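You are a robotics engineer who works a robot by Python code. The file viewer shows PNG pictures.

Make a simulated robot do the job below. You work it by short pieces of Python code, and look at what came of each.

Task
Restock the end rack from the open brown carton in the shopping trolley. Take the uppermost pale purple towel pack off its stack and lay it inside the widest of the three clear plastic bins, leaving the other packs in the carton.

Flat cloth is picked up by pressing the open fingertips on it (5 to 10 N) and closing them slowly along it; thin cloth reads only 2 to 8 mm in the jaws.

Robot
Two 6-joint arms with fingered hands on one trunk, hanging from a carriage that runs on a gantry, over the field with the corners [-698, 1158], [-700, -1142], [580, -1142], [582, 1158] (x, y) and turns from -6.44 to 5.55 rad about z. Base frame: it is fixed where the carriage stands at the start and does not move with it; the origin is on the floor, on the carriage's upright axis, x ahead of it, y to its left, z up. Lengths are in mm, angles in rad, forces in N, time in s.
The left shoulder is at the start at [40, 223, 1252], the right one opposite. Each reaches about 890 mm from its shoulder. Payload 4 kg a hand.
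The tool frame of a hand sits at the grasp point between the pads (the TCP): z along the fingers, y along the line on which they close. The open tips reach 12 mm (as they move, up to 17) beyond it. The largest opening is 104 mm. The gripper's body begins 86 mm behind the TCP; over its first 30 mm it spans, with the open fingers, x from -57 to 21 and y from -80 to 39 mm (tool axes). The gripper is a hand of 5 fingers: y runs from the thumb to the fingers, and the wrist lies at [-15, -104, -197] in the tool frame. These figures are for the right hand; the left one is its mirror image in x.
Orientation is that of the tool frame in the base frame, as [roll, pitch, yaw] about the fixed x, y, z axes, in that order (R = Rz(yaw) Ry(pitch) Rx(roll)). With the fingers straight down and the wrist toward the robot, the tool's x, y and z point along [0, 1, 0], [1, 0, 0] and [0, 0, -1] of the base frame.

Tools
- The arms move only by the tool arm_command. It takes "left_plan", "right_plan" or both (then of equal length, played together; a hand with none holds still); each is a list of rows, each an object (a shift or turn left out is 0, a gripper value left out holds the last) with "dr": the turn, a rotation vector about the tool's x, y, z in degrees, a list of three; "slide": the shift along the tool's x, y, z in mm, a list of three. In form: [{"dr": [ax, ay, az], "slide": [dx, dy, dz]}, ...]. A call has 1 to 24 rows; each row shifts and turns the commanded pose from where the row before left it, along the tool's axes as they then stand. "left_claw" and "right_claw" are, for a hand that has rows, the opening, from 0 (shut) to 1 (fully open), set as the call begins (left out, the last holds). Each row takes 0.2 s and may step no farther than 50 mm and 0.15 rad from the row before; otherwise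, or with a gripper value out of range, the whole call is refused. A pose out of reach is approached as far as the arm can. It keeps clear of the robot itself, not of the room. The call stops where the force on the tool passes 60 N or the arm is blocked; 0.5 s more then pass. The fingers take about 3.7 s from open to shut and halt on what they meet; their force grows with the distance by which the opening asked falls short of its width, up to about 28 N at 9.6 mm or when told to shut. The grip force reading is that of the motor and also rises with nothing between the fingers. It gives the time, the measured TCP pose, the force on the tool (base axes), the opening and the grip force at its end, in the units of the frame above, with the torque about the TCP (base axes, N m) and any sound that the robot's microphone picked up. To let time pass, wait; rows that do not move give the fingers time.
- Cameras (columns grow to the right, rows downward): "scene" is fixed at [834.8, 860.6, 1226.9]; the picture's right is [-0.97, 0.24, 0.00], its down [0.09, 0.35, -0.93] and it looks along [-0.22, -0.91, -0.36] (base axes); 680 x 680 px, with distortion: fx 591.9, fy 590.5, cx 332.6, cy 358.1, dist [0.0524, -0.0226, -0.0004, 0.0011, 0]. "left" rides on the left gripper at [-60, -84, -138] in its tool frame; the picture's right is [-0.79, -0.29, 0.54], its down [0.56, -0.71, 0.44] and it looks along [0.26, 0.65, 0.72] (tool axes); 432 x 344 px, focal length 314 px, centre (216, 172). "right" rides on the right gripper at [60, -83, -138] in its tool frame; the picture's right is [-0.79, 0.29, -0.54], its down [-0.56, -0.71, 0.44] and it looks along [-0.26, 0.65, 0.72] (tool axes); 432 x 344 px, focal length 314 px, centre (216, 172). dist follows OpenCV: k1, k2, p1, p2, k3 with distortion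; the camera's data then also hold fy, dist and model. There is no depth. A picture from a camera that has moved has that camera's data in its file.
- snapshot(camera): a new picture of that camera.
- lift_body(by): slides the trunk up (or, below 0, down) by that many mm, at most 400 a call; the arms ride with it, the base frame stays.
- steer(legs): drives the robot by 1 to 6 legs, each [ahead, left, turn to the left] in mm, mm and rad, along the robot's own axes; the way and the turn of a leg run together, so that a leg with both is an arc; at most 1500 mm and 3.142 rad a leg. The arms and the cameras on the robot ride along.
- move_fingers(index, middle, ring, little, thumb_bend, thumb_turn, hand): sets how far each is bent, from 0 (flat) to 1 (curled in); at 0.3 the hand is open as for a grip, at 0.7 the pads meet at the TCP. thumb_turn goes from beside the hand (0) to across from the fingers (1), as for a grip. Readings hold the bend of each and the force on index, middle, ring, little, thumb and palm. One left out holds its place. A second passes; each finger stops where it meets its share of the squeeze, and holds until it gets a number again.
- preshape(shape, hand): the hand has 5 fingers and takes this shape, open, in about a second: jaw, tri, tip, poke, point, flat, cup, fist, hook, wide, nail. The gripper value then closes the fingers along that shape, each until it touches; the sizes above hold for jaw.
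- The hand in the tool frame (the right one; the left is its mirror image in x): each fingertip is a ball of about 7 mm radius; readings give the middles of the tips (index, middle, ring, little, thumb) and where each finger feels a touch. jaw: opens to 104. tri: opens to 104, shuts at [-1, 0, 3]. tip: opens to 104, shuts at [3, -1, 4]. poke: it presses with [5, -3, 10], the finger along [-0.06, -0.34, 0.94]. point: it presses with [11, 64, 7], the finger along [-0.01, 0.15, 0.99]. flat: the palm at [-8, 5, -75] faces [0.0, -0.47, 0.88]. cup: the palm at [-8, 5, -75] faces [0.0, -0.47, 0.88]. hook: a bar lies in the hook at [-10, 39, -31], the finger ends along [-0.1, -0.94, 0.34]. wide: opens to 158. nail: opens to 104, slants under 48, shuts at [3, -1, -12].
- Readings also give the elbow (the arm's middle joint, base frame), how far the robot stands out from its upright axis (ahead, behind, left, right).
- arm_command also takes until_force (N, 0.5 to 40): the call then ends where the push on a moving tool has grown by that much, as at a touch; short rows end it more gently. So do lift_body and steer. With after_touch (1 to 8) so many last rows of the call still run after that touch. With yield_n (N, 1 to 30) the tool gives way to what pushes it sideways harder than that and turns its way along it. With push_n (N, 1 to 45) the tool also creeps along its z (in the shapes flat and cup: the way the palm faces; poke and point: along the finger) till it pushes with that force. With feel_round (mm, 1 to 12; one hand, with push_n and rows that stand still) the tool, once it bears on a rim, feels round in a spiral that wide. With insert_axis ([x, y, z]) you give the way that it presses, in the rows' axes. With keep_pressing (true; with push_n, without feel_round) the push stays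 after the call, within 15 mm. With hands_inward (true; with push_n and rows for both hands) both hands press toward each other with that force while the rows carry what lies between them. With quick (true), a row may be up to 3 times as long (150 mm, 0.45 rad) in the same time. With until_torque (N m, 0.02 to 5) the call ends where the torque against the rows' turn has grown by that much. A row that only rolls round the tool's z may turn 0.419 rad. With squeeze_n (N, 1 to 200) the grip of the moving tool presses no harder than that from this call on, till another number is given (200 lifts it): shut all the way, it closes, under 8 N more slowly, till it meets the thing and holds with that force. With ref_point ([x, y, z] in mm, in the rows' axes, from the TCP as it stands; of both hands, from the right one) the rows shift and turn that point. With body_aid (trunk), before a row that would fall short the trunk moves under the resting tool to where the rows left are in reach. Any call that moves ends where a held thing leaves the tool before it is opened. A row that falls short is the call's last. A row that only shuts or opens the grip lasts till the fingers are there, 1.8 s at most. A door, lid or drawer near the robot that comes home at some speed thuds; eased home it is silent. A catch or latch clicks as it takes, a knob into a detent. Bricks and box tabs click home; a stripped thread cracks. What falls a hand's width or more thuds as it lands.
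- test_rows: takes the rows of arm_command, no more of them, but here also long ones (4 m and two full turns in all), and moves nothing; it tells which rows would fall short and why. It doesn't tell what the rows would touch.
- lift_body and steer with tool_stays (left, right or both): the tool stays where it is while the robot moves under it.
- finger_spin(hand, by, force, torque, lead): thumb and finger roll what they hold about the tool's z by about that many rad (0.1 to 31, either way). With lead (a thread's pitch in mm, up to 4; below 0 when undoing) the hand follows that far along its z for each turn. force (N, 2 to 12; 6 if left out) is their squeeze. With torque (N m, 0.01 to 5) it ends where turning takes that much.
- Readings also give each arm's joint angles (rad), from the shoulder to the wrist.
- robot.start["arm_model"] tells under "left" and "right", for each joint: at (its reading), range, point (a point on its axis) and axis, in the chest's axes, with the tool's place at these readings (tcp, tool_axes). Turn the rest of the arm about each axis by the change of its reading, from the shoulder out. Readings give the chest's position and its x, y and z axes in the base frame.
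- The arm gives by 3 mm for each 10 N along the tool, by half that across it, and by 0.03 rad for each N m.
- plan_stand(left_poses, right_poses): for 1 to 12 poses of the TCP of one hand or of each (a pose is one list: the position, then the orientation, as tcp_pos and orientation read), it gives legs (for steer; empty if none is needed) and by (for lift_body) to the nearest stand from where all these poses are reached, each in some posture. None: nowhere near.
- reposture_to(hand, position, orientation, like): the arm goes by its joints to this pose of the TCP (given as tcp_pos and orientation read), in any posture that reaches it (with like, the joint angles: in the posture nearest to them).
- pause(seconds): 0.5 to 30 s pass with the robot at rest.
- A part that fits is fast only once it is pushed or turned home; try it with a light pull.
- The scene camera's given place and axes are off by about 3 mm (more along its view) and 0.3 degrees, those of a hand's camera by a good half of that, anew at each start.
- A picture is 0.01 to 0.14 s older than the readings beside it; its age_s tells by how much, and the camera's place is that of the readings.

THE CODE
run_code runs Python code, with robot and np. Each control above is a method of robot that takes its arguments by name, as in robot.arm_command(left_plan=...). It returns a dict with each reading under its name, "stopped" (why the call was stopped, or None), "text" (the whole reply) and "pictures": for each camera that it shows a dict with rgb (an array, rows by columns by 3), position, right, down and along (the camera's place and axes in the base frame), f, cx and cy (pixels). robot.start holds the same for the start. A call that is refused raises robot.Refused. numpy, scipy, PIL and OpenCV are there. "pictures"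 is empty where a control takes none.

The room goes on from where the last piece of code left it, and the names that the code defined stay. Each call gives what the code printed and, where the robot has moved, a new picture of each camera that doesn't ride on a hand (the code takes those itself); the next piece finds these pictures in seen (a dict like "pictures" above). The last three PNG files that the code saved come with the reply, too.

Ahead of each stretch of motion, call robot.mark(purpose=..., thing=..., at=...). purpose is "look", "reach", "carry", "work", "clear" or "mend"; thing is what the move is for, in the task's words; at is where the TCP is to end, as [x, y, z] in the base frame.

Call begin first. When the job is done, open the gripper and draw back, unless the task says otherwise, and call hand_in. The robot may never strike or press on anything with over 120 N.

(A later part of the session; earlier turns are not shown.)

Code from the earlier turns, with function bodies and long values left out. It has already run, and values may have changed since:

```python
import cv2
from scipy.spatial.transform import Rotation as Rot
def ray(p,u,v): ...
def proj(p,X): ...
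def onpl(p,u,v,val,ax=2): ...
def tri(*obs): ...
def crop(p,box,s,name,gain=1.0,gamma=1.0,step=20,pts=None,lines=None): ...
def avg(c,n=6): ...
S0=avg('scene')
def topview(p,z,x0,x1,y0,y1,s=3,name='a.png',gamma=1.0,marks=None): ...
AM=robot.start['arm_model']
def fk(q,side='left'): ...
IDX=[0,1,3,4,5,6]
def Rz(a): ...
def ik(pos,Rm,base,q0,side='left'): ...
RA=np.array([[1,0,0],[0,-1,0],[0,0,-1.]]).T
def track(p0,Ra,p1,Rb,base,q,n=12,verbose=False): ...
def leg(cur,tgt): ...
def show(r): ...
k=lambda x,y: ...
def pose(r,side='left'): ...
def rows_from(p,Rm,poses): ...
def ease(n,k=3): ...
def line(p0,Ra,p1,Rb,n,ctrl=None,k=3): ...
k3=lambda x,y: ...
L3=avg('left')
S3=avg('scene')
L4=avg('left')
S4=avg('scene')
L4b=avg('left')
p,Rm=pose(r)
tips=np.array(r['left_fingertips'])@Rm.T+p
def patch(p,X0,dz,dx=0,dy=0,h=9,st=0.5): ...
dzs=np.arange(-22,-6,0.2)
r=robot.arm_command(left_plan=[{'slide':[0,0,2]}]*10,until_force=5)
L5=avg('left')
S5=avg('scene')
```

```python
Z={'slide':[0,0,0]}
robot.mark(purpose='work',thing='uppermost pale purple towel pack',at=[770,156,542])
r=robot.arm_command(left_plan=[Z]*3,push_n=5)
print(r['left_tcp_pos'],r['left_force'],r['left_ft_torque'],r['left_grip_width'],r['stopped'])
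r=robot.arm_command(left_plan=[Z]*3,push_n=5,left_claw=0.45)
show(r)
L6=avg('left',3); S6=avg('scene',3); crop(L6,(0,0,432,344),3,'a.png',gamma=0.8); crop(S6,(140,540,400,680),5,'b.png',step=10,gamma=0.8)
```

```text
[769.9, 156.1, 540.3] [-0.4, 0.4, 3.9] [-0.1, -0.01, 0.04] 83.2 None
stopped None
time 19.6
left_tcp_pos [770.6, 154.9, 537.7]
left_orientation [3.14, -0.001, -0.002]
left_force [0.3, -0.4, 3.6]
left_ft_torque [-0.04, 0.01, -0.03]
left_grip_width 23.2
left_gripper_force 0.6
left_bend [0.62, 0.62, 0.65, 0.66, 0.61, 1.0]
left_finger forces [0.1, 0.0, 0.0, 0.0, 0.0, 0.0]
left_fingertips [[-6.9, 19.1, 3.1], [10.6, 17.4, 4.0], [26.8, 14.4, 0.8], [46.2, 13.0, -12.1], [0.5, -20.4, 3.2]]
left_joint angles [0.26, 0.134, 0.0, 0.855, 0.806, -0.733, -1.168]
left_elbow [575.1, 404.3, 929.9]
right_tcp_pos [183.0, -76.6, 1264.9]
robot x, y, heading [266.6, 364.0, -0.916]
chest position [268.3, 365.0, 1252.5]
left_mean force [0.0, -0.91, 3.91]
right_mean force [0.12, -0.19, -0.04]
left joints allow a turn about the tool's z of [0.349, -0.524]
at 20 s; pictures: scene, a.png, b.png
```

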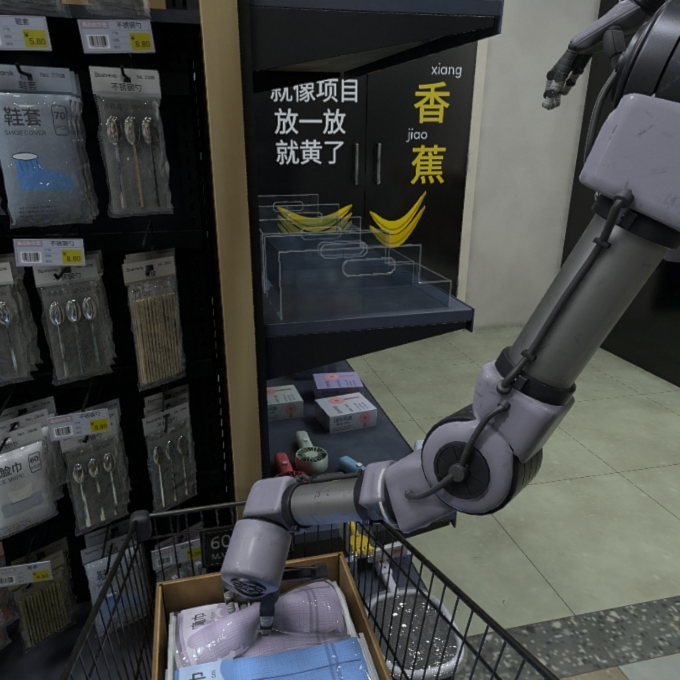

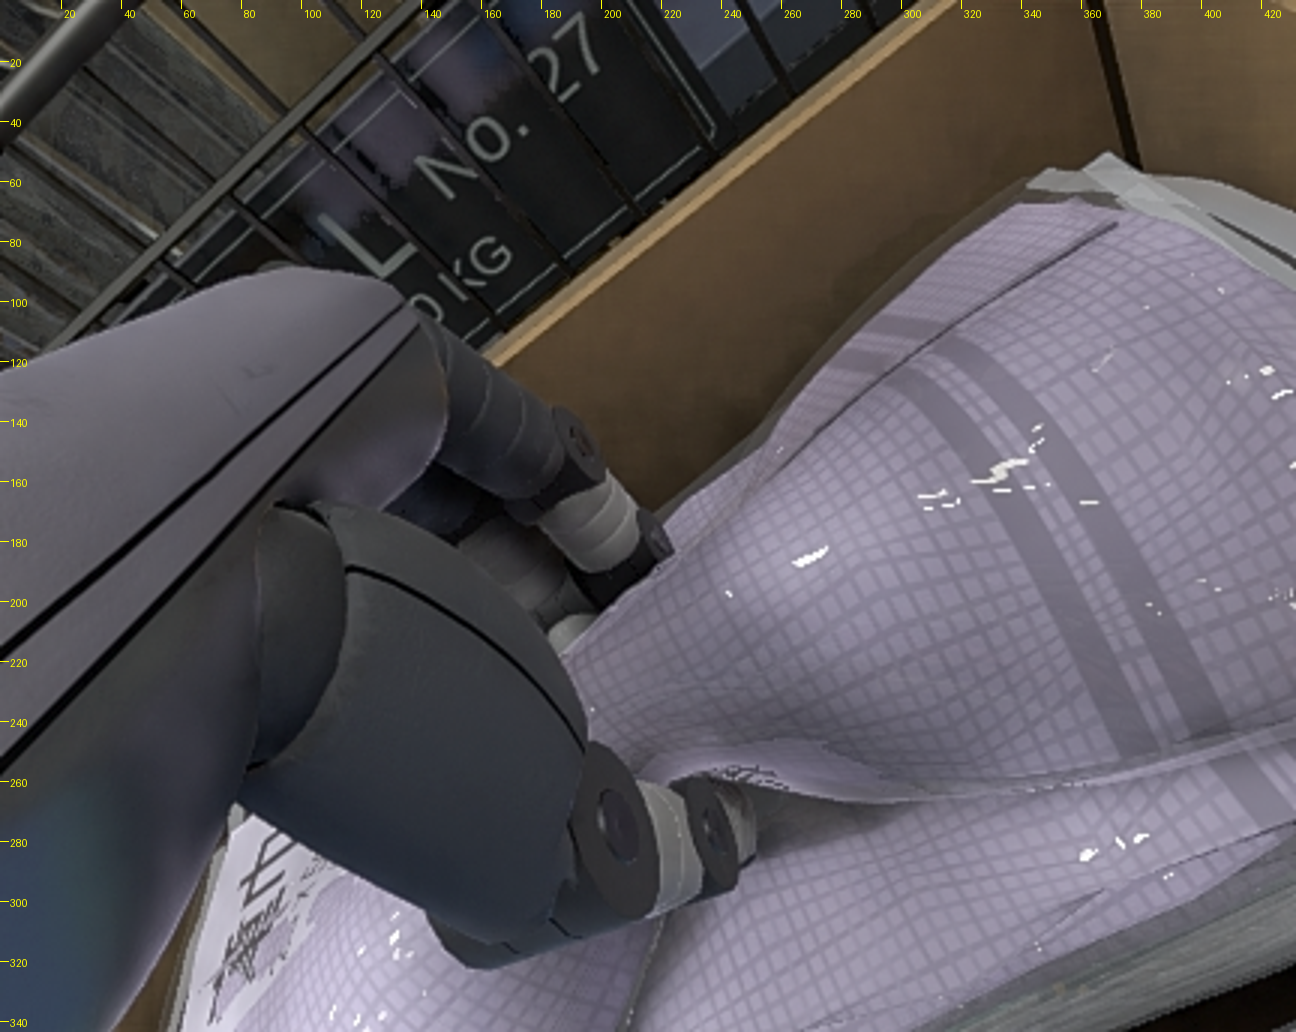

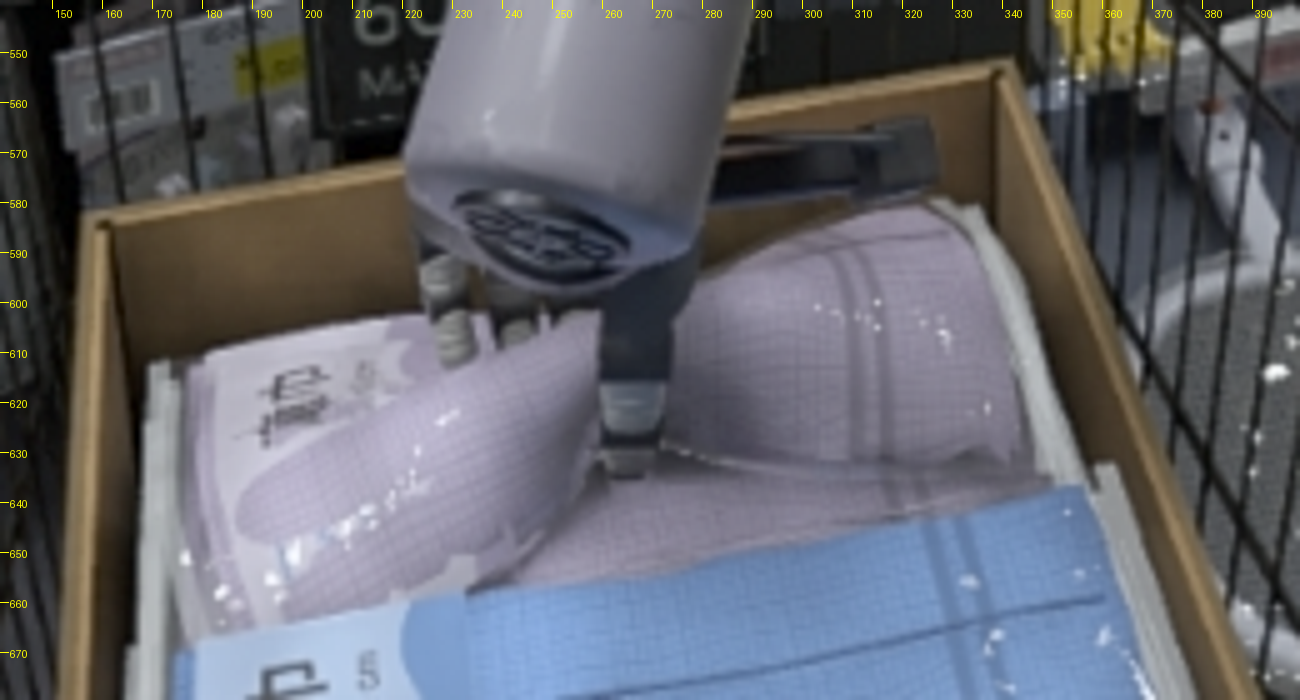

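```python
robot.mark(purpose='work',thing='uppermost pale purple towel pack',at=[770,155,543])
r=robot.arm_command(left_plan=[{'slide':[0,0,-1]}]*6+[Z]*3,left_claw=0.0,squeeze_n=18)
show(r)
L7=avg('left',3); S7=avg('scene',3); crop(L7,(0,0,432,344),3,'a.png',gamma=0.8); crop(S7,(140,540,400,680),5,'b.png',step=10,gamma=0.8)
```

```text
stopped None
time 21.9
left_tcp_pos [769.1, 154.9, 541.2]
left_orientation [-3.142, 0.0, -0.002]
left_force [0.3, -0.3, 2.1]
left_ft_torque [-0.01, 0.0, -0.02]
left_grip_width 7.0
left_gripper_force 17.5
left_bend [0.67, 0.68, 0.69, 0.7, 0.68, 1.0]
left_finger forces [0.0, 0.1, 0.0, 0.0, 0.0, 0.1]
left_fingertips [[-7.0, 12.2, 3.5], [10.1, 8.5, 4.1], [26.6, 8.6, 0.9], [44.4, 6.6, -11.9], [0.3, -3.8, 0.4]]
left_joint angles [0.239, 0.133, 0.0, 0.899, 0.785, -0.75, -1.138]
left_elbow [573.0, 407.7, 928.5]
right_tcp_pos [182.9, -76.6, 1264.9]
robot x, y, heading [266.6, 364.0, -0.916]
chest position [268.2, 365.1, 1252.5]
left_mean force [0.11, -0.53, 1.92]
right_mean force [-0.05, 0.05, -0.21]
left joints allow a turn about the tool's z of [0.349, -0.698]
at 23 s; pictures: scene, a.png, b.png
```

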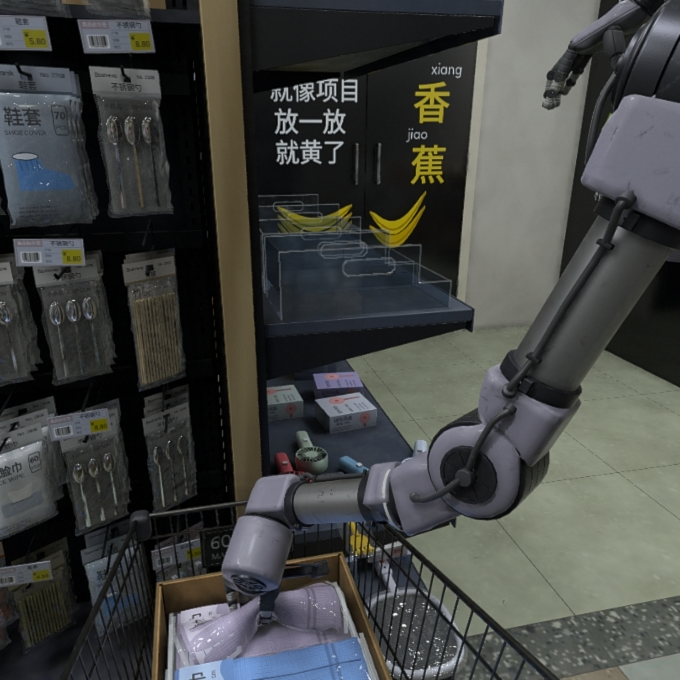

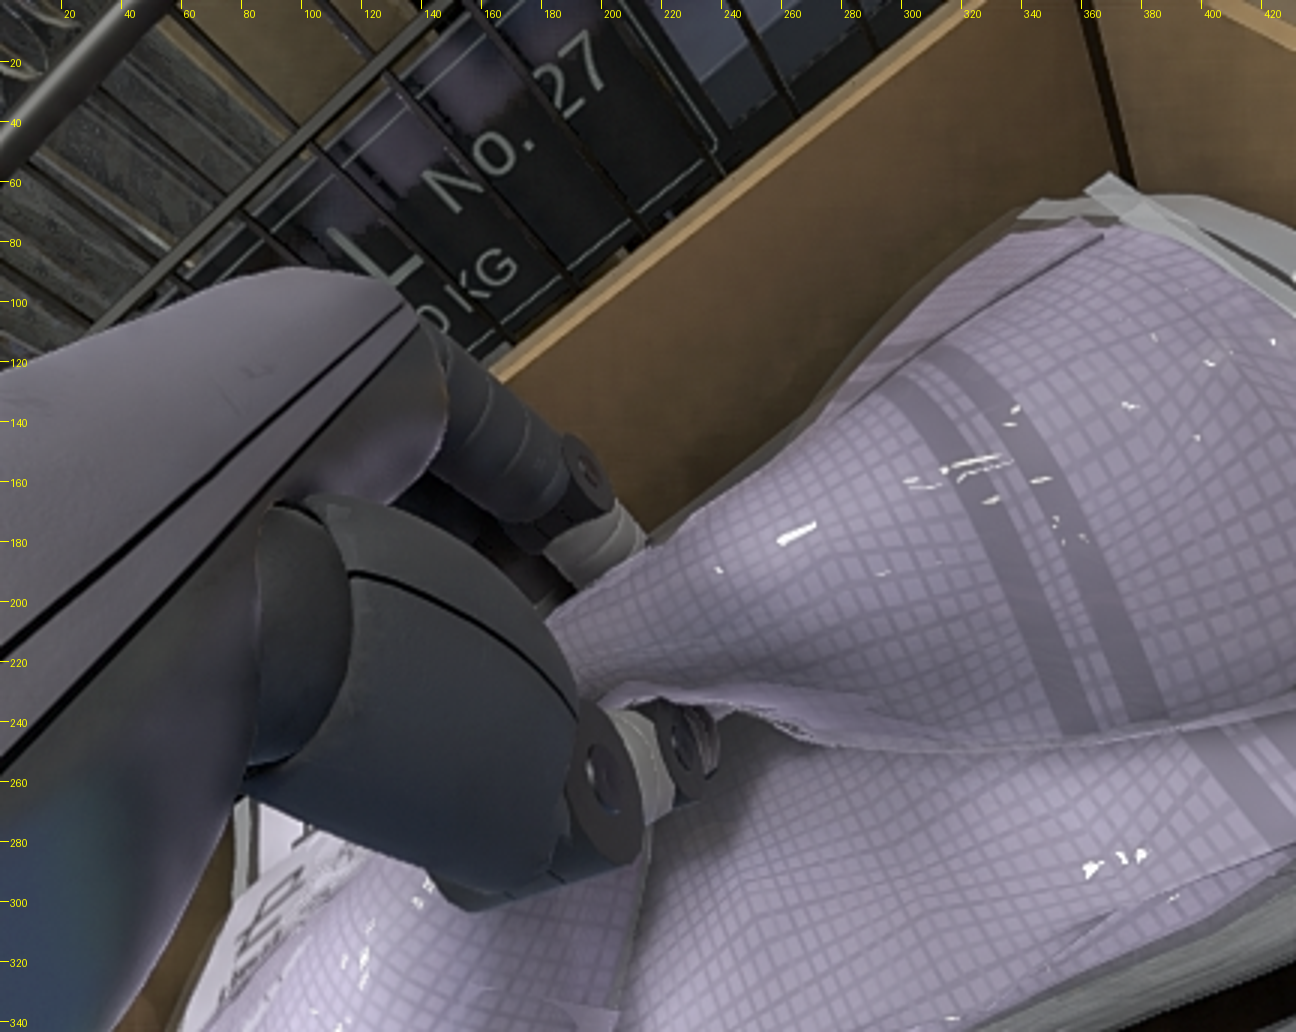

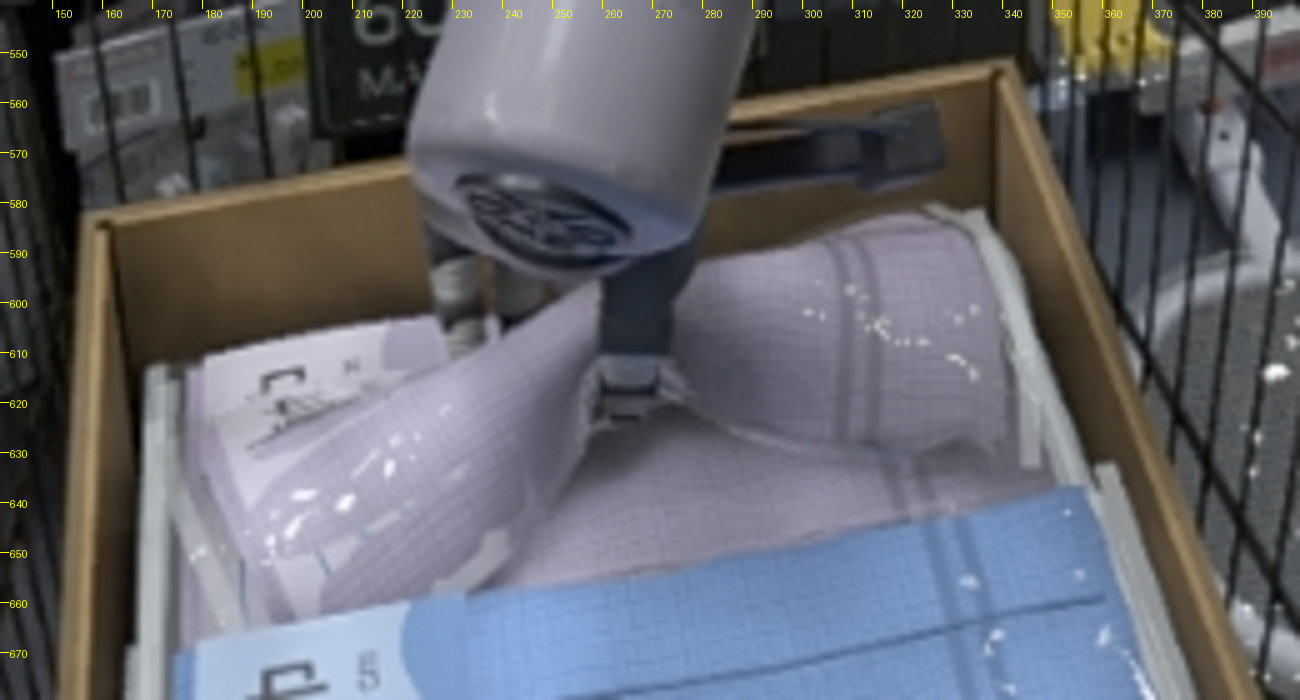

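```python
robot.mark(purpose='carry',thing='uppermost pale purple towel pack',at=[770,155,660])
r=robot.arm_command(left_plan=[{'slide':[0,0,-d]} for d in [4,6,8,10,12,14,16,16,16,12,6]])
show(r)
L8=avg('left',3); S8=avg('scene',3); crop(L8,(0,0,432,344),3,'a.png',gamma=0.8); crop(S8,(140,480,400,680),5,'b.png',step=10,gamma=0.8)
```

```text
stopped None
time 25.9
left_tcp_pos [770.1, 156.1, 660.9]
left_orientation [-3.138, 0.001, 0.001]
left_force [0.1, 0.4, -0.3]
left_ft_torque [0.01, 0.0, 0.01]
left_grip_width 3.1
left_gripper_force 17.8
left_bend [0.66, 0.68, 0.71, 0.71, 0.69, 1.0]
left_finger forces [0.0, 0.0, 0.0, 0.0, 0.1, 0.0]
left_fingertips [[-6.2, 10.4, 4.8], [10.1, 8.5, 4.1], [26.1, 4.8, 0.8], [43.8, 4.2, -12.3], [-0.4, -3.5, 0.8]]
left_joint angles [0.058, 0.171, 0.0, 1.506, 0.606, -1.075, -0.778]
left_elbow [547.3, 465.0, 916.6]
right_tcp_pos [182.7, -76.3, 1264.8]
robot x, y, heading [266.6, 364.0, -0.916]
chest position [268.0, 365.3, 1252.5]
left joints allow a turn about the tool's z of [1.745, -1.92]
at 27 s; pictures: scene, a.png, b.png
```

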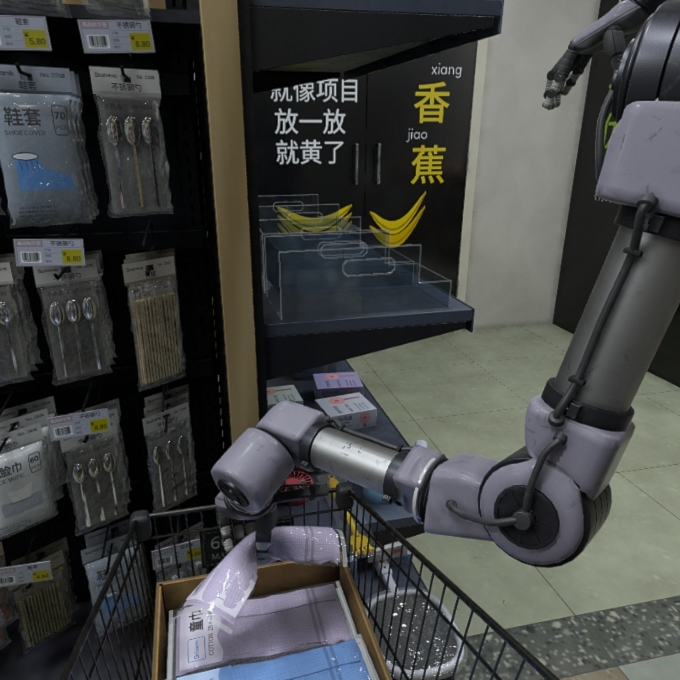

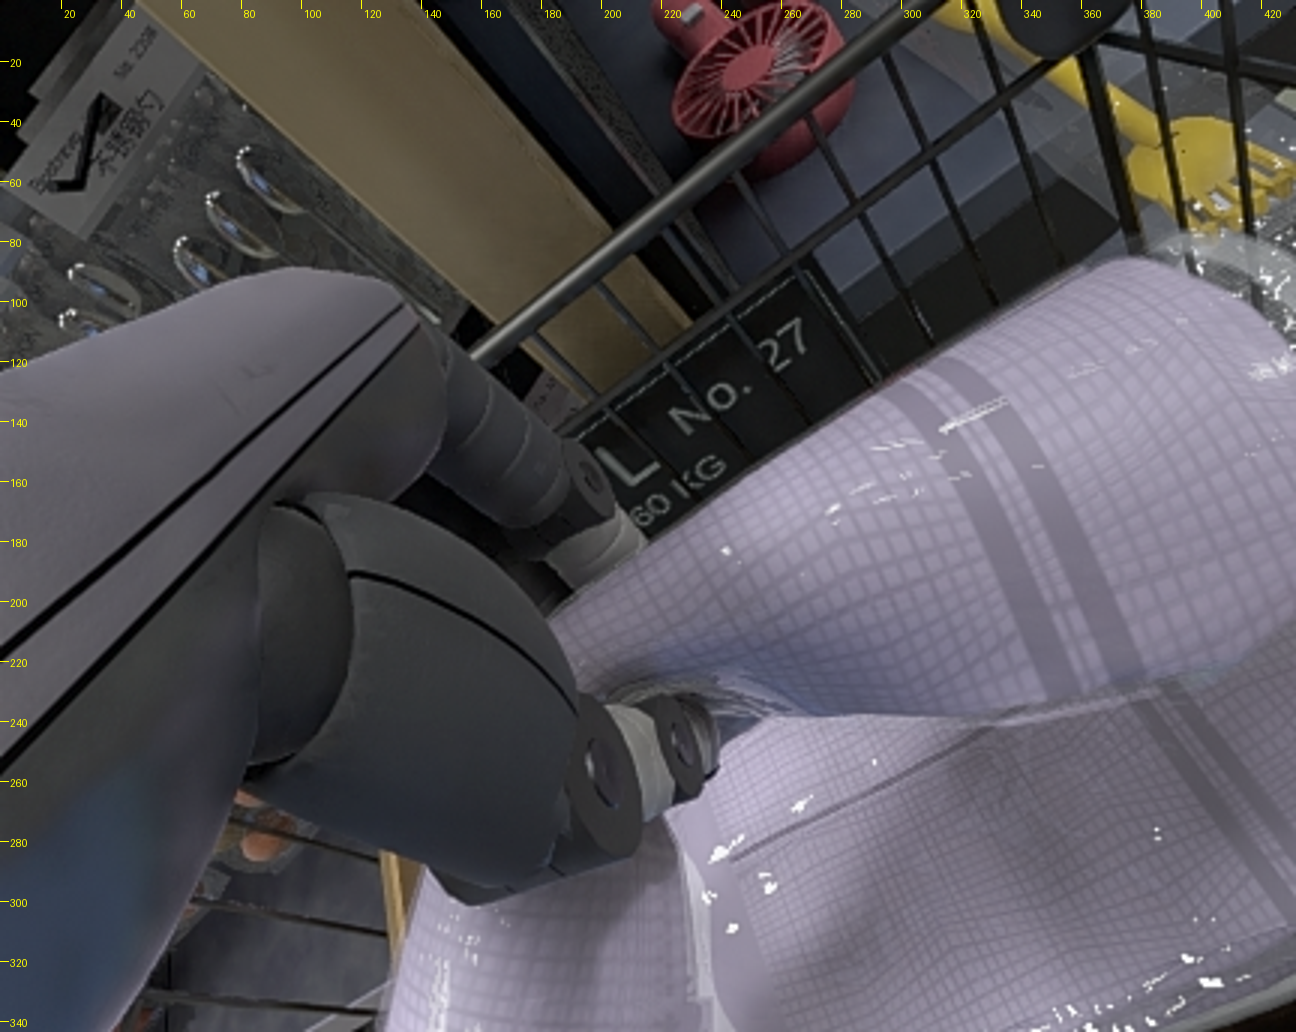

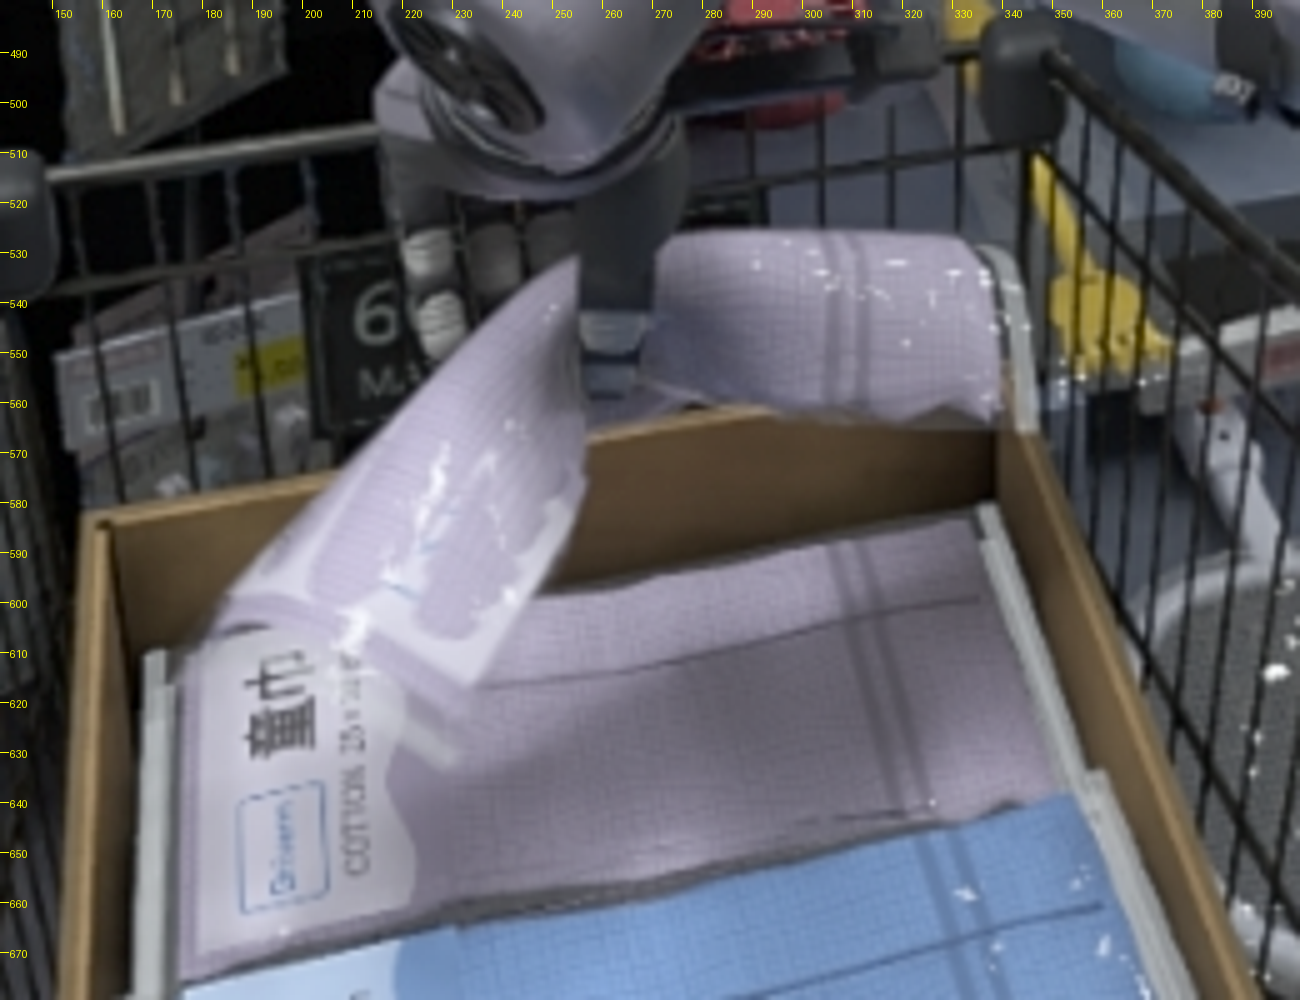

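```python
q=np.array(r['left_joint angles']); b=r['robot x, y, heading']; ch=np.array(r['chest position'])
t,Rt,pts=fk(q); W=pts@Rz(b[2]).T+ch; print(W.round(0), (Rz(b[2])@t+ch).round(0))
crop(S8,(190,370,640,640),3,'a.png',pts=np.r_[W,[W[5]+[0,0,d] for d in (20,40,60,80)]],gamma=0.8)
# pack's hanging corners
print('corner rays', [onpl(S8,229,632,z).round(0) for z in (580,600,620,640)],[onpl(S8,172,612,z).round(0) for z in (580,600,620,640)])
print('label edge',tri((S8,256,576),(L8,*k3(705,998))))
boxes={'shelf':((352,725),(-955,-48),(895,938)),'upper':((362,725),(-955,-48),(1378,1410)),'lip':((352,364),(-955,-48),(1350,1410)),
 'b2R':((450,696),(-432,-424),(938,1051)),'b2Rlow':((390,452),(-432,-244),(938,987)),'b3L':((438,682),(-679,-670),(938,1052)),'b3Llow':((378,442),(-679,-670),(938,987)),
 'b3R':((438,682),(-933,-924),(938,1052)),'b3F':((378,385),(-933,-670),(938,987)),'bracket':((500,725),(-955,-940),(1310,1380))}
def dbox(X,bx):
    lo=np.array([a for a,_ in bx]);hi=np.array([c for _,c in bx]); return np.linalg.norm(np.maximum(0,np.maximum(lo-X,X-hi)),axis=-1)
def clear(pts,p,Rm):
    S=[('sh',pts[1],85),('el',pts[3],68),('wr',pts[5],68),('j5',pts[4],50),('cam',p+Rm@[-60,-84,-138],32),('hand',p+Rm@[15,-40,-130],50)]
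    S+=[('up',pts[1]*(1-s)+pts[3]*s,48) for s in (.3,.5,.7,.85)]+[('fore',pts[3]*(1-s)+pts[5]*s,45) for s in (.2,.4,.6,.8)]
    out=sorted((round(float(dbox(c,bx)-rad)),n,bn) for n,c,rad in S for bn,bx in boxes.items())
    return out[:2]
def tilt(a): return Rot.from_euler('y',-a,degrees=True).as_matrix()@RA
print(tilt(14)[:,2])
way=[([215,-803,1055],tilt(14)),([330,-803,1055],tilt(14)),([430,-803,1055],tilt(14)),([525,-803,1035],tilt(12)),([528,-803,958],tilt(4))]
for base in [(-120,-650,1252,-0.916),(-150,-650,1252,-0.916),(-150,-700,1252,-0.916),(-150,-650,1350,-0.916),(-120,-680,1350,-0.916),(-150,-750,1350,-0.7),(-150,-800,1252,-0.7),(-120,-850,1252,-0.55),(-120,-900,1252,-0.45),(-100,-850,1350,-0.55),(-100,-950,1350,-0.3)]:
    print(base); qq=np.array([0.1,1,0,2,1.3,-1.2,-0.25])
    for p_,R_ in way[::-1]:
        qq,e,pts=ik(p_,R_,base,qq); print('    ',p_,qq.round(2),round(e,1),'el',pts[3].round(0),clear(pts,np.array(p_),R_))
```

```text
([823., 250., 620.]), array([823., 270., 640.])] [array([898., 153., 580.]), array([896., 175., 600.]), array([894., 197., 620.]), array([892., 219., 640.])]
label edge (array([780. , 201.6, 658.9]), [0.2, 0.2])
[ 0.2419219   0.         -0.97029573]
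(-120, -650, 1252, -0.916)
     [528, -803, 958] [ 0.29  0.83  0.    1.88  1.11 -1.43 -0.38] 0.0 el [ 340. -467. 1037.] [(11, 'el', 'b2Rlow'), (24, 'cam', 'b3L')]
     [525, -803, 1035] [ 0.36  0.9   0.    2.04  1.07 -1.51 -0.29] 0.0 el [ 358. -464. 1062.] [(20, 'el', 'b2Rlow'), (30, 'el', 'b2R')]
     [430, -803, 1055] [ 0.27  0.89  0.    2.39  0.99 -1.62 -0.03] 0.0 el [ 345. -452. 1050.] [(12, 'el', 'b2Rlow'), (37, 'wr', 'lip')]
     [330, -803, 1055] [ 0.35  0.52  0.    2.51  0.9  -2.01 -0.02] 34.2 el [ 297. -547.  982.] [(3, 'el', 'shelf'), (31, 'wr', 'lip')]
     [215, -803, 1055] [ 0.37  0.48  0.    2.51  1.19 -2.01  0.14] 108.6 el [ 290. -559.  977.] [(5, 'el', 'shelf'), (41, 'wr', 'lip')]
(-150, -650, 1252, -0.916)
     [528, -803, 958] [ 0.37  0.8   0.    1.76  1.11 -1.46 -0.48] 0.0 el [ 317. -486. 1040.] [(24, 'cam', 'b3L'), (35, 'fore', 'b3L')]
     [525, -803, 1035] [ 0.43  0.87  0.    1.92  1.07 -1.53 -0.38] 0.0 el [ 333. -481. 1063.] [(39, 'el', 'b2Rlow'), (58, 'el', 'shelf')]
     [430, -803, 1055] [ 0.29  0.92  0.    2.29  1.03 -1.56 -0.09] 0.0 el [ 323. -448. 1062.] [(34, 'el', 'b2Rlow'), (37, 'wr', 'lip')]
     [330, -803, 1055] [ 0.35  0.52  0.    2.51  0.82 -2.01 -0.07] 14.6 el [ 266. -545.  982.] [(28, 'el', 'shelf'), (37, 'wr', 'lip')]
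     [215, -803, 1055] [ 0.37  0.5   0.    2.51  1.13 -2.01  0.1 ] 89.8 el [ 264. -554.  980.] [(29, 'el', 'shelf'), (44, 'wr', 'lip')]
(-150, -700, 1252, -0.916)
     [528, -803, 958] [ 0.16  1.07  0.    1.83  1.33 -1.23 -0.44] 0.0 el [ 325. -456. 1095.] [(24, 'cam', 'b3L'), (38, 'wr', 'b3L')]
     [525, -803, 1035] [ 0.12  1.32  0.    2.    1.36 -1.11 -0.3 ] 0.0 el [ 340. -425. 1171.] [(79, 'wr', 'upper'), (81, 'cam', 'b3L')]
     [430, -803, 1055] [ 0.02  1.45  0.    2.33  1.22 -1.11  0.08] 19.6 el [ 341. -412. 1213.] [(32, 'wr', 'lip'), (53, 'wr', 'upper')]
     [330, -803, 1055] [ 0.05  1.4   0.    2.51  1.24 -1.22  0.22] 38.3 el [ 340. -416. 1193.] [(24, 'wr', 'lip'), (53, 'wr', 'upper')]
     [215, -803, 1055] [ 0.39  0.68  0.    2.51  1.33 -2.01  0.22] 105.7 el [ 302. -567. 1016.] [(25, 'el', 'shelf'), (25, 'wr', 'lip')]
(-150, -650, 1350, -0.916)
     [528, -803, 958] [ 0.28  0.68  0.    1.62  1.01 -1.32 -0.64] 0.0 el [ 286. -496. 1101.] [(24, 'cam', 'b3L'), (38, 'wr', 'b3L')]
     [525, -803, 1035] [ 0.26  0.77  0.    1.85  0.96 -1.36 -0.5 ] 0.0 el [ 299. -473. 1120.] [(79, 'wr', 'upper'), (81, 'cam', 'b3L')]
     [430, -803, 1055] [ 0.08  0.76  0.    2.22  0.82 -1.42 -0.25] 0.0 el [ 271. -441. 1105.] [(37, 'wr', 'lip'), (60, 'wr', 'upper')]
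     [330, -803, 1055] [ 0.03  0.39  0.    2.48  0.53 -1.74 -0.31] 0.0 el [ 177. -498. 1032.] [(46, 'wr', 'lip'), (76, 'wr', 'upper')]
     [215, -803, 1055] [ 0.07 -0.4   0.    2.51 -0.15 -2.01 -0.93] 29.4 el [ -23. -670. 1036.] [(110, 'wr', 'lip'), (136, 'wr', 'upper')]
(-120, -680, 1350, -0.916)
     [528, -803, 958] [ 0.09  0.81  0.    1.79  1.09 -1.21 -0.53] 0.0 el [ 311. -466. 1116.] [(24, 'cam', 'b3L'), (38, 'wr', 'b3L')]
     [525, -803, 1035] [ 0.05  0.98  0.    2.01  1.05 -1.18 -0.35] 0.0 el [ 331. -433. 1159.] [(79, 'wr', 'upper'), (81, 'cam', 'b3L')]
     [430, -803, 1055] [-0.16  1.06  0.    2.36  0.85 -1.16 -0.02] 0.0 el [ 321. -395. 1179.] [(37, 'wr', 'lip'), (60, 'wr', 'upper')]
     [330, -803, 1055] [ 0.03  0.26  0.    2.51  0.42 -1.88 -0.39] 25.2 el [ 175. -553. 1018.] [(42, 'wr', 'lip'), (72, 'wr', 'upper')]
     [215, -803, 1055] [ 0.01 -0.4   0.    2.51 -0.15 -2.01 -0.93] 61.7 el [  -4. -685. 1034.] [(100, 'wr', 'lip'), (127, 'wr', 'upper')]
(-150, -750, 1350, -0.7)
     [528, -803, 958] [ 0.39  0.55  0.    1.56  0.99 -1.47 -0.84] 0.0 el [ 247. -559. 1090.] [(24, 'cam', 'b3L'), (38, 'wr', 'b3L')]
     [525, -803, 1035] [ 0.38  0.62  0.    1.8   0.96 -1.51 -0.71] 0.0 el [ 253. -536. 1101.] [(79, 'wr', 'upper'), (81, 'cam', 'b3L')]
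     [430, -803, 1055] [ 0.15  0.67  0.    2.21  0.91 -1.52 -0.46] 0.0 el [ 216. -488. 1088.] [(37, 'wr', 'lip'), (60, 'wr', 'upper')]
     [330, -803, 1055] [-0.    0.48  0.    2.51  0.72 -1.69 -0.39] 0.6 el [ 149. -504. 1044.] [(46, 'wr', 'lip'), (75, 'wr', 'upper')]
     [215, -803, 1055] [ 0.01 -0.4   0.    2.51 -0.08 -2.01 -1.08] 54.8 el [ -38. -729. 1033.] [(119, 'wr', 'lip'), (145, 'wr', 'upper')]
(-150, -800, 1252, -0.7)
     [528, -803, 958] [ 0.38  0.83  0.    1.75  1.26 -1.52 -0.66] 0.0 el [ 274. -534. 1047.] [(24, 'cam', 'b3L'), (27, 'fore', 'b3L')]
     [525, -803, 1035] [ 0.4   0.95  0.    1.92  1.28 -1.5  -0.55] 0.0 el [ 286. -510. 1080.] [(79, 'wr', 'upper'), (81, 'cam', 'b3L')]
     [430, -803, 1055] [ 0.    1.51  0.    2.31  1.4  -0.96 -0.17] 5.7 el [ 269. -412. 1232.] [(36, 'wr', 'lip'), (57, 'fore', 'lip')]
     [330, -803, 1055] [ 0.03  1.48  0.    2.51  1.39 -1.09  0.01] 34.4 el [ 269. -413. 1221.] [(24, 'wr', 'lip'), (53, 'wr', 'upper')]
     [215, -803, 1055] [-0.23  2.53  0.    2.51  2.86 -0.16 -0.95] 81.4 el [ 223. -563. 1519.] [(33, 'fore', 'lip'), (37, 'wr', 'lip')]
(-120, -850, 1252, -0.55)
     [528, -803, 958] [ 0.44  0.67  0.    1.78  1.18 -1.67 -0.73] 0.0 el [ 264. -575. 1021.] [(11, 'fore', 'b3L'), (24, 'cam', 'b3L')]
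     [525, -803, 1035] [ 0.49  0.76  0.    1.95  1.21 -1.68 -0.63] 0.0 el [ 278. -555. 1046.] [(63, 'el', 'shelf'), (67, 'fore', 'b3L')]
     [430, -803, 1055] [ 0.22  1.1   0.    2.36  1.34 -1.37 -0.32] 0.0 el [ 246. -452. 1108.] [(37, 'wr', 'lip'), (60, 'wr', 'upper')]
     [330, -803, 1055] [ 0.01  1.55  0.    2.51  1.56 -0.95 -0.18] 37.8 el [ 236. -403. 1246.] [(28, 'wr', 'lip'), (55, 'fore', 'lip')]
     [215, -803, 1055] [-0.2   2.4   0.    2.51  2.86 -0.27 -1.11] 88.7 el [ 220. -525. 1495.] [(30, 'fore', 'lip'), (31, 'fore', 'lip')]
(-120, -900, 1252, -0.45)
     [528, -803, 958] [ 0.52  0.59  0.    1.69  1.16 -1.75 -0.85] 0.0 el [ 249. -617. 1020.] [(9, 'fore', 'b3L'), (24, 'cam', 'b3L')]
     [525, -803, 1035] [ 0.57  0.68  0.    1.88  1.2  -1.76 -0.74] 0.0 el [ 259. -596. 1042.] [(65, 'fore', 'b3L'), (66, 'fore', 'b3L')]
     [430, -803, 1055] [ 0.3   1.02  0.    2.29  1.39 -1.47 -0.45] 0.0 el [ 214. -489. 1088.] [(37, 'wr', 'lip'), (60, 'wr', 'upper')]
     [330, -803, 1055] [ 0.01  1.59  0.    2.51  1.6  -0.92 -0.28] 27.2 el [ 190. -420. 1258.] [(28, 'wr', 'lip'), (58, 'wr', 'upper')]
     [215, -803, 1055] [-0.19  2.41  0.    2.51  2.86 -0.31 -1.19] 78.3 el [ 184. -545. 1498.] [(42, 'wr', 'lip'), (45, 'fore', 'lip')]
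(-100, -850, 1350, -0.55)
     [528, -803, 958] [ 0.28  0.59  0.    1.73  1.08 -1.51 -0.87] 0.0 el [ 242. -574. 1083.] [(24, 'cam', 'b3L'), (36, 'fore', 'b3L')]
     [525, -803, 1035] [ 0.26  0.7   0.    1.97  1.1  -1.49 -0.73] 0.0 el [ 249. -541. 1104.] [(79, 'wr', 'upper'), (81, 'cam', 'b3L')]
     [430, -803, 1055] [-0.04  0.93  0.    2.36  1.09 -1.29 -0.43] 0.0 el [ 213. -456. 1144.] [(37, 'wr', 'lip'), (60, 'wr', 'upper')]
     [330, -803, 1055] [-0.25  1.1   0.    2.51  1.13 -1.11 -0.3 ] 36.8 el [ 203. -415. 1191.] [(43, 'wr', 'lip'), (71, 'wr', 'upper')]
     [215, -803, 1055] [-0.38  1.17  0.    2.51  1.4  -0.98 -0.43] 111.2 el [ 198. -400. 1213.] [(84, 'wr', 'lip'), (109, 'fore', 'lip')]
(-100, -950, 1350, -0.3)
     [528, -803, 958] [ 0.51  0.39  0.    1.48  0.98 -1.71 -1.15] 0.0 el [ 216. -679. 1086.] [(24, 'cam', 'b3L'), (38, 'wr', 'b3L')]
     [525, -803, 1035] [ 0.49  0.46  0.    1.75  1.03 -1.73 -1.03] 0.0 el [ 212. -653. 1092.] [(79, 'wr', 'upper'), (81, 'cam', 'b3L')]
     [430, -803, 1055] [ 0.2   0.66  0.    2.19  1.17 -1.61 -0.77] 0.0 el [ 148. -572. 1090.] [(37, 'wr', 'lip'), (60, 'wr', 'upper')]
     [330, -803, 1055] [-0.17  1.05  0.    2.51  1.22 -1.2  -0.53] 4.7 el [  93. -464. 1175.] [(44, 'wr', 'lip'), (74, 'wr', 'upper')]
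     [215, -803, 1055] [-0.62  2.25  0.    2.51  2.86  0.03 -1.66] 52.7 el [ 227. -538. 1508.] [(48, 'j5', 'lip'), (58, 'j5', 'upper')]
at 27 s; pictures: a.png
```

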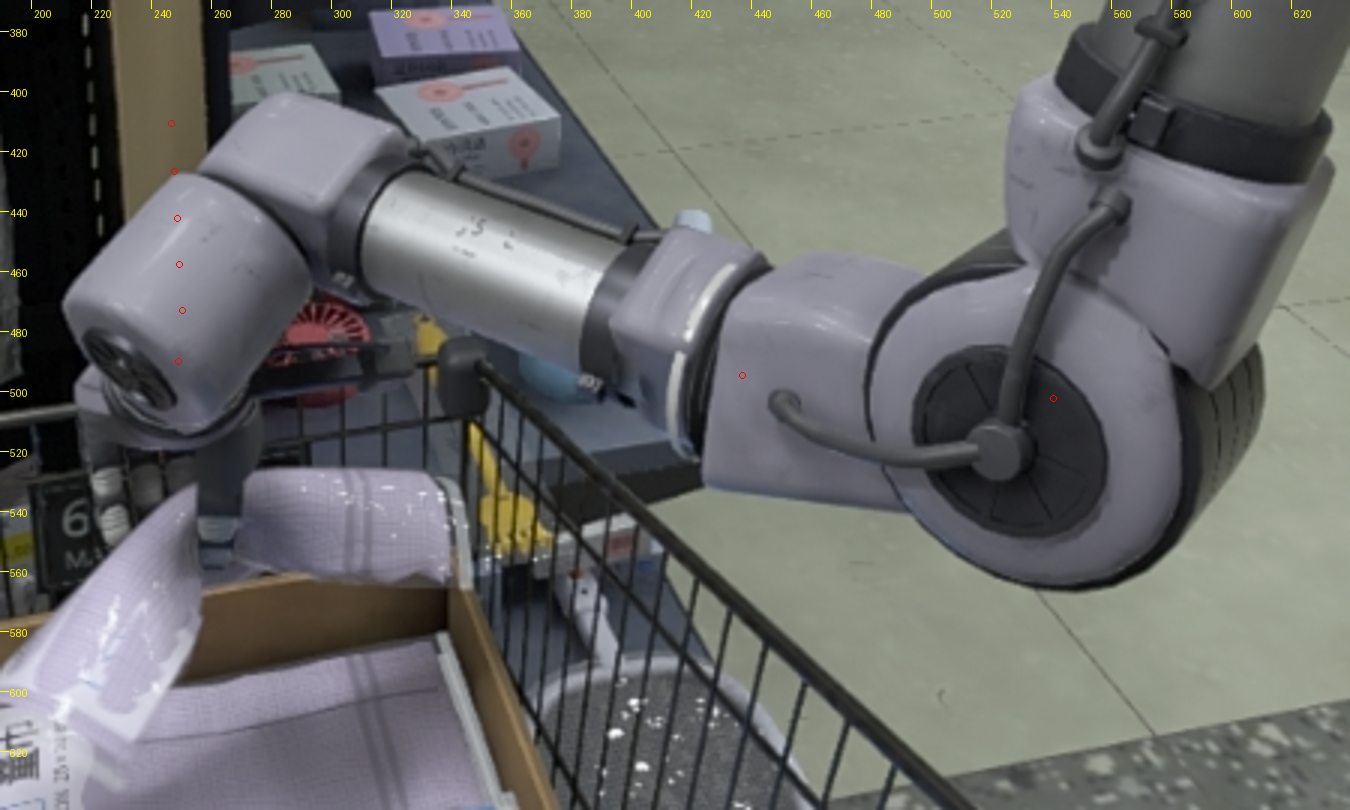

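```python
def axis6(q):
    m=AM['left']; R=np.eye(3)
    for i in range(5):
        a=np.array(m['axis'][i])
        if np.linalg.norm(a)>.5: R=R@Rot.from_rotvec(a/np.linalg.norm(a)*(q[i]-m['at'][i])).as_matrix()
    return R@np.array(m['axis'][5])
a6=Rz(b[2])@axis6(q); print(a6,[(d,proj(S8,W[5]+d*a6).round(0)) for d in (-100,-70,-40,40,70,100)])
sg=1 if proj(S8,W[5]+70*a6)[0,0]>260 else -1
def clear(qq,base,pts,p,Rm):
    a=sg*Rz(base[3])@axis6(qq); h=pts[5]+72*a
    S=[('sh',pts[1],85),('el',pts[3],68),('wr',pts[5],58),('wh',h,50),('j5',pts[4],50),('cam',p+Rm@[-60,-84,-138],30),('hand',p+Rm@[15,-40,-130],50)]
    S+=[('up',pts[1]*(1-s)+pts[3]*s,48) for s in (.3,.5,.7,.85)]+[('fore',pts[4]*(1-s)+h*s,42) for s in (.2,.4,.6,.8)]
    return sorted((round(float(dbox(c,bx)-rad)),n,bn) for n,c,rad in S for bn,bx in boxes.items())[:2]
rg=np.array(AM['left']['range'])[IDX]
way=[([285,-812,1055],tilt(10)),([400,-812,1055],tilt(10)),([520,-812,1035],tilt(10)),([526,-812,955],tilt(3))]
res=[]
for zb in (1252,1330):
  for hd in (-0.916,-0.7,-0.5):
    for xb in (-280,-250,-220):
      for yb in range(-900,-550,50):
        base=(xb,yb,zb,hd); qq=np.array([0.7,.8,0,1.1,1.1,-1.5,-0.9]); jm=9;cm=999;em=0;q4=None
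        for p_,R_ in way[::-1]:
            qq,e,pts=ik(p_,R_,base,qq); em=max(em,e); jm=min(jm,(qq[IDX]-rg[:,0]).min(),(rg[:,1]-qq[IDX]).min()); cm=min(cm,clear(qq,base,pts,np.array(p_),R_)[0][0]); q4=q4 or qq[3]
            if em>1: break
        if em<1 and q4>0.7: res.append((cm,round(jm,2),round(q4,2),base))
for x in sorted(res,key=lambda t:-(min(t[0],30)+60*min(t[1],.25)))[:25]: print(x)
```

```text
[-0.71155804 -0.56203576  0.4217728 ] [(-100, array([[191., 544.]])), (-70, array([[210., 521.]])), (-40, array([[228., 500.]])), (40, array([[271., 448.]])), (70, array([[286., 430.]])), (100, array([[301., 413.]]))]
(32, np.float64(0.23), np.float64(0.92), (-280, -650, 1252, -0.916))
(32, np.float64(0.23), np.float64(0.72), (-280, -750, 1252, -0.7))
(32, np.float64(0.21), np.float64(0.87), (-250, -600, 1330, -0.916))
(32, np.float64(0.18), np.float64(0.83), (-280, -800, 1252, -0.7))
(32, np.float64(0.18), np.float64(0.82), (-250, -900, 1252, -0.5))
(32, np.float64(0.18), np.float64(1.04), (-250, -650, 1330, -0.916))
(32, np.float64(0.18), np.float64(0.89), (-250, -750, 1330, -0.7))
(32, np.float64(0.14), np.float64(0.79), (-250, -850, 1252, -0.5))
(32, np.float64(0.13), np.float64(1.18), (-250, -650, 1252, -0.916))
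(32, np.float64(0.13), np.float64(1.06), (-250, -750, 1252, -0.7))
(32, np.float64(0.13), np.float64(1.12), (-220, -600, 1330, -0.916))
(32, np.float64(0.13), np.float64(0.75), (-250, -700, 1330, -0.7))
(32, np.float64(0.13), np.float64(0.94), (-220, -850, 1330, -0.5))
(32, np.float64(0.12), np.float64(0.98), (-250, -800, 1330, -0.7))
(32, np.float64(0.1), np.float64(1.25), (-220, -650, 1330, -0.916))
(32, np.float64(0.09), np.float64(0.71), (-280, -600, 1252, -0.916))
(32, np.float64(0.09), np.float64(1.16), (-220, -750, 1330, -0.7))
(32, np.float64(0.08), np.float64(1.1), (-220, -850, 1252, -0.5))
(32, np.float64(0.06), np.float64(1.05), (-220, -700, 1330, -0.7))
(32, np.float64(0.06), np.float64(0.88), (-220, -800, 1330, -0.5))
(32, np.float64(0.05), np.float64(1.38), (-220, -650, 1252, -0.916))
(32, np.float64(0.03), np.float64(1.29), (-220, -750, 1252, -0.7))
(32, np.float64(0.01), np.float64(1.04), (-250, -600, 1252, -0.916))
(32, np.float64(0.01), np.float64(0.9), (-220, -650, 1330, -0.7))
at 27 s; pictures: none, as the robot has not moved
```

```python
p,Rm=pose(r)
rows=rows_from(p,Rm,line(p,Rm,[832,202,1058],tilt(10),16,ctrl=[780,165,880],k=4))
print(robot.test_rows(left_plan=rows)['text'][:60])
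robot.mark(purpose='carry',thing='uppermost pale purple towel pack',at=[832,202,1058])
r=robot.arm_command(left_plan=rows); show(r)
L9=avg('left',3); S9=avg('scene',3); crop(L9,(0,0,432,344),3,'a.png',gamma=0.8); crop(S9,(40,130,360,400),4,'b.png',step=10,gamma=0.8)
```

```text
every row is in reach
left fingertips at the last pose, as n
stopped None
time 31.0
left_tcp_pos [832.4, 202.9, 1058.8]
left_orientation [3.138, -0.17, -0.002]
left_force [-0.4, -0.4, 0.0]
left_ft_torque [0.01, 0.04, 0.01]
left_grip_width 3.4
left_gripper_force 17.7
left_bend [0.66, 0.68, 0.71, 0.71, 0.7, 1.0]
left_finger forces [0.0, 0.0, 0.1, 0.0, 0.0, 0.0]
left_fingertips [[-5.8, 12.3, 4.7], [10.1, 8.5, 4.1], [26.3, 4.0, -0.7], [43.8, 4.2, -12.3], [-2.0, -2.3, 0.7]]
left_joint angles [0.342, 0.866, 0.0, 2.29, 1.073, -1.635, -0.058]
left_elbow [737.7, 544.8, 1053.9]
right_tcp_pos [182.8, -76.4, 1264.8]
robot x, y, heading [266.6, 364.0, -0.916]
chest position [268.1, 365.2, 1252.4]
left joints allow a turn about the tool's z of [0.698, -2.094]
at 32 s; pictures: scene, a.png, b.png
```

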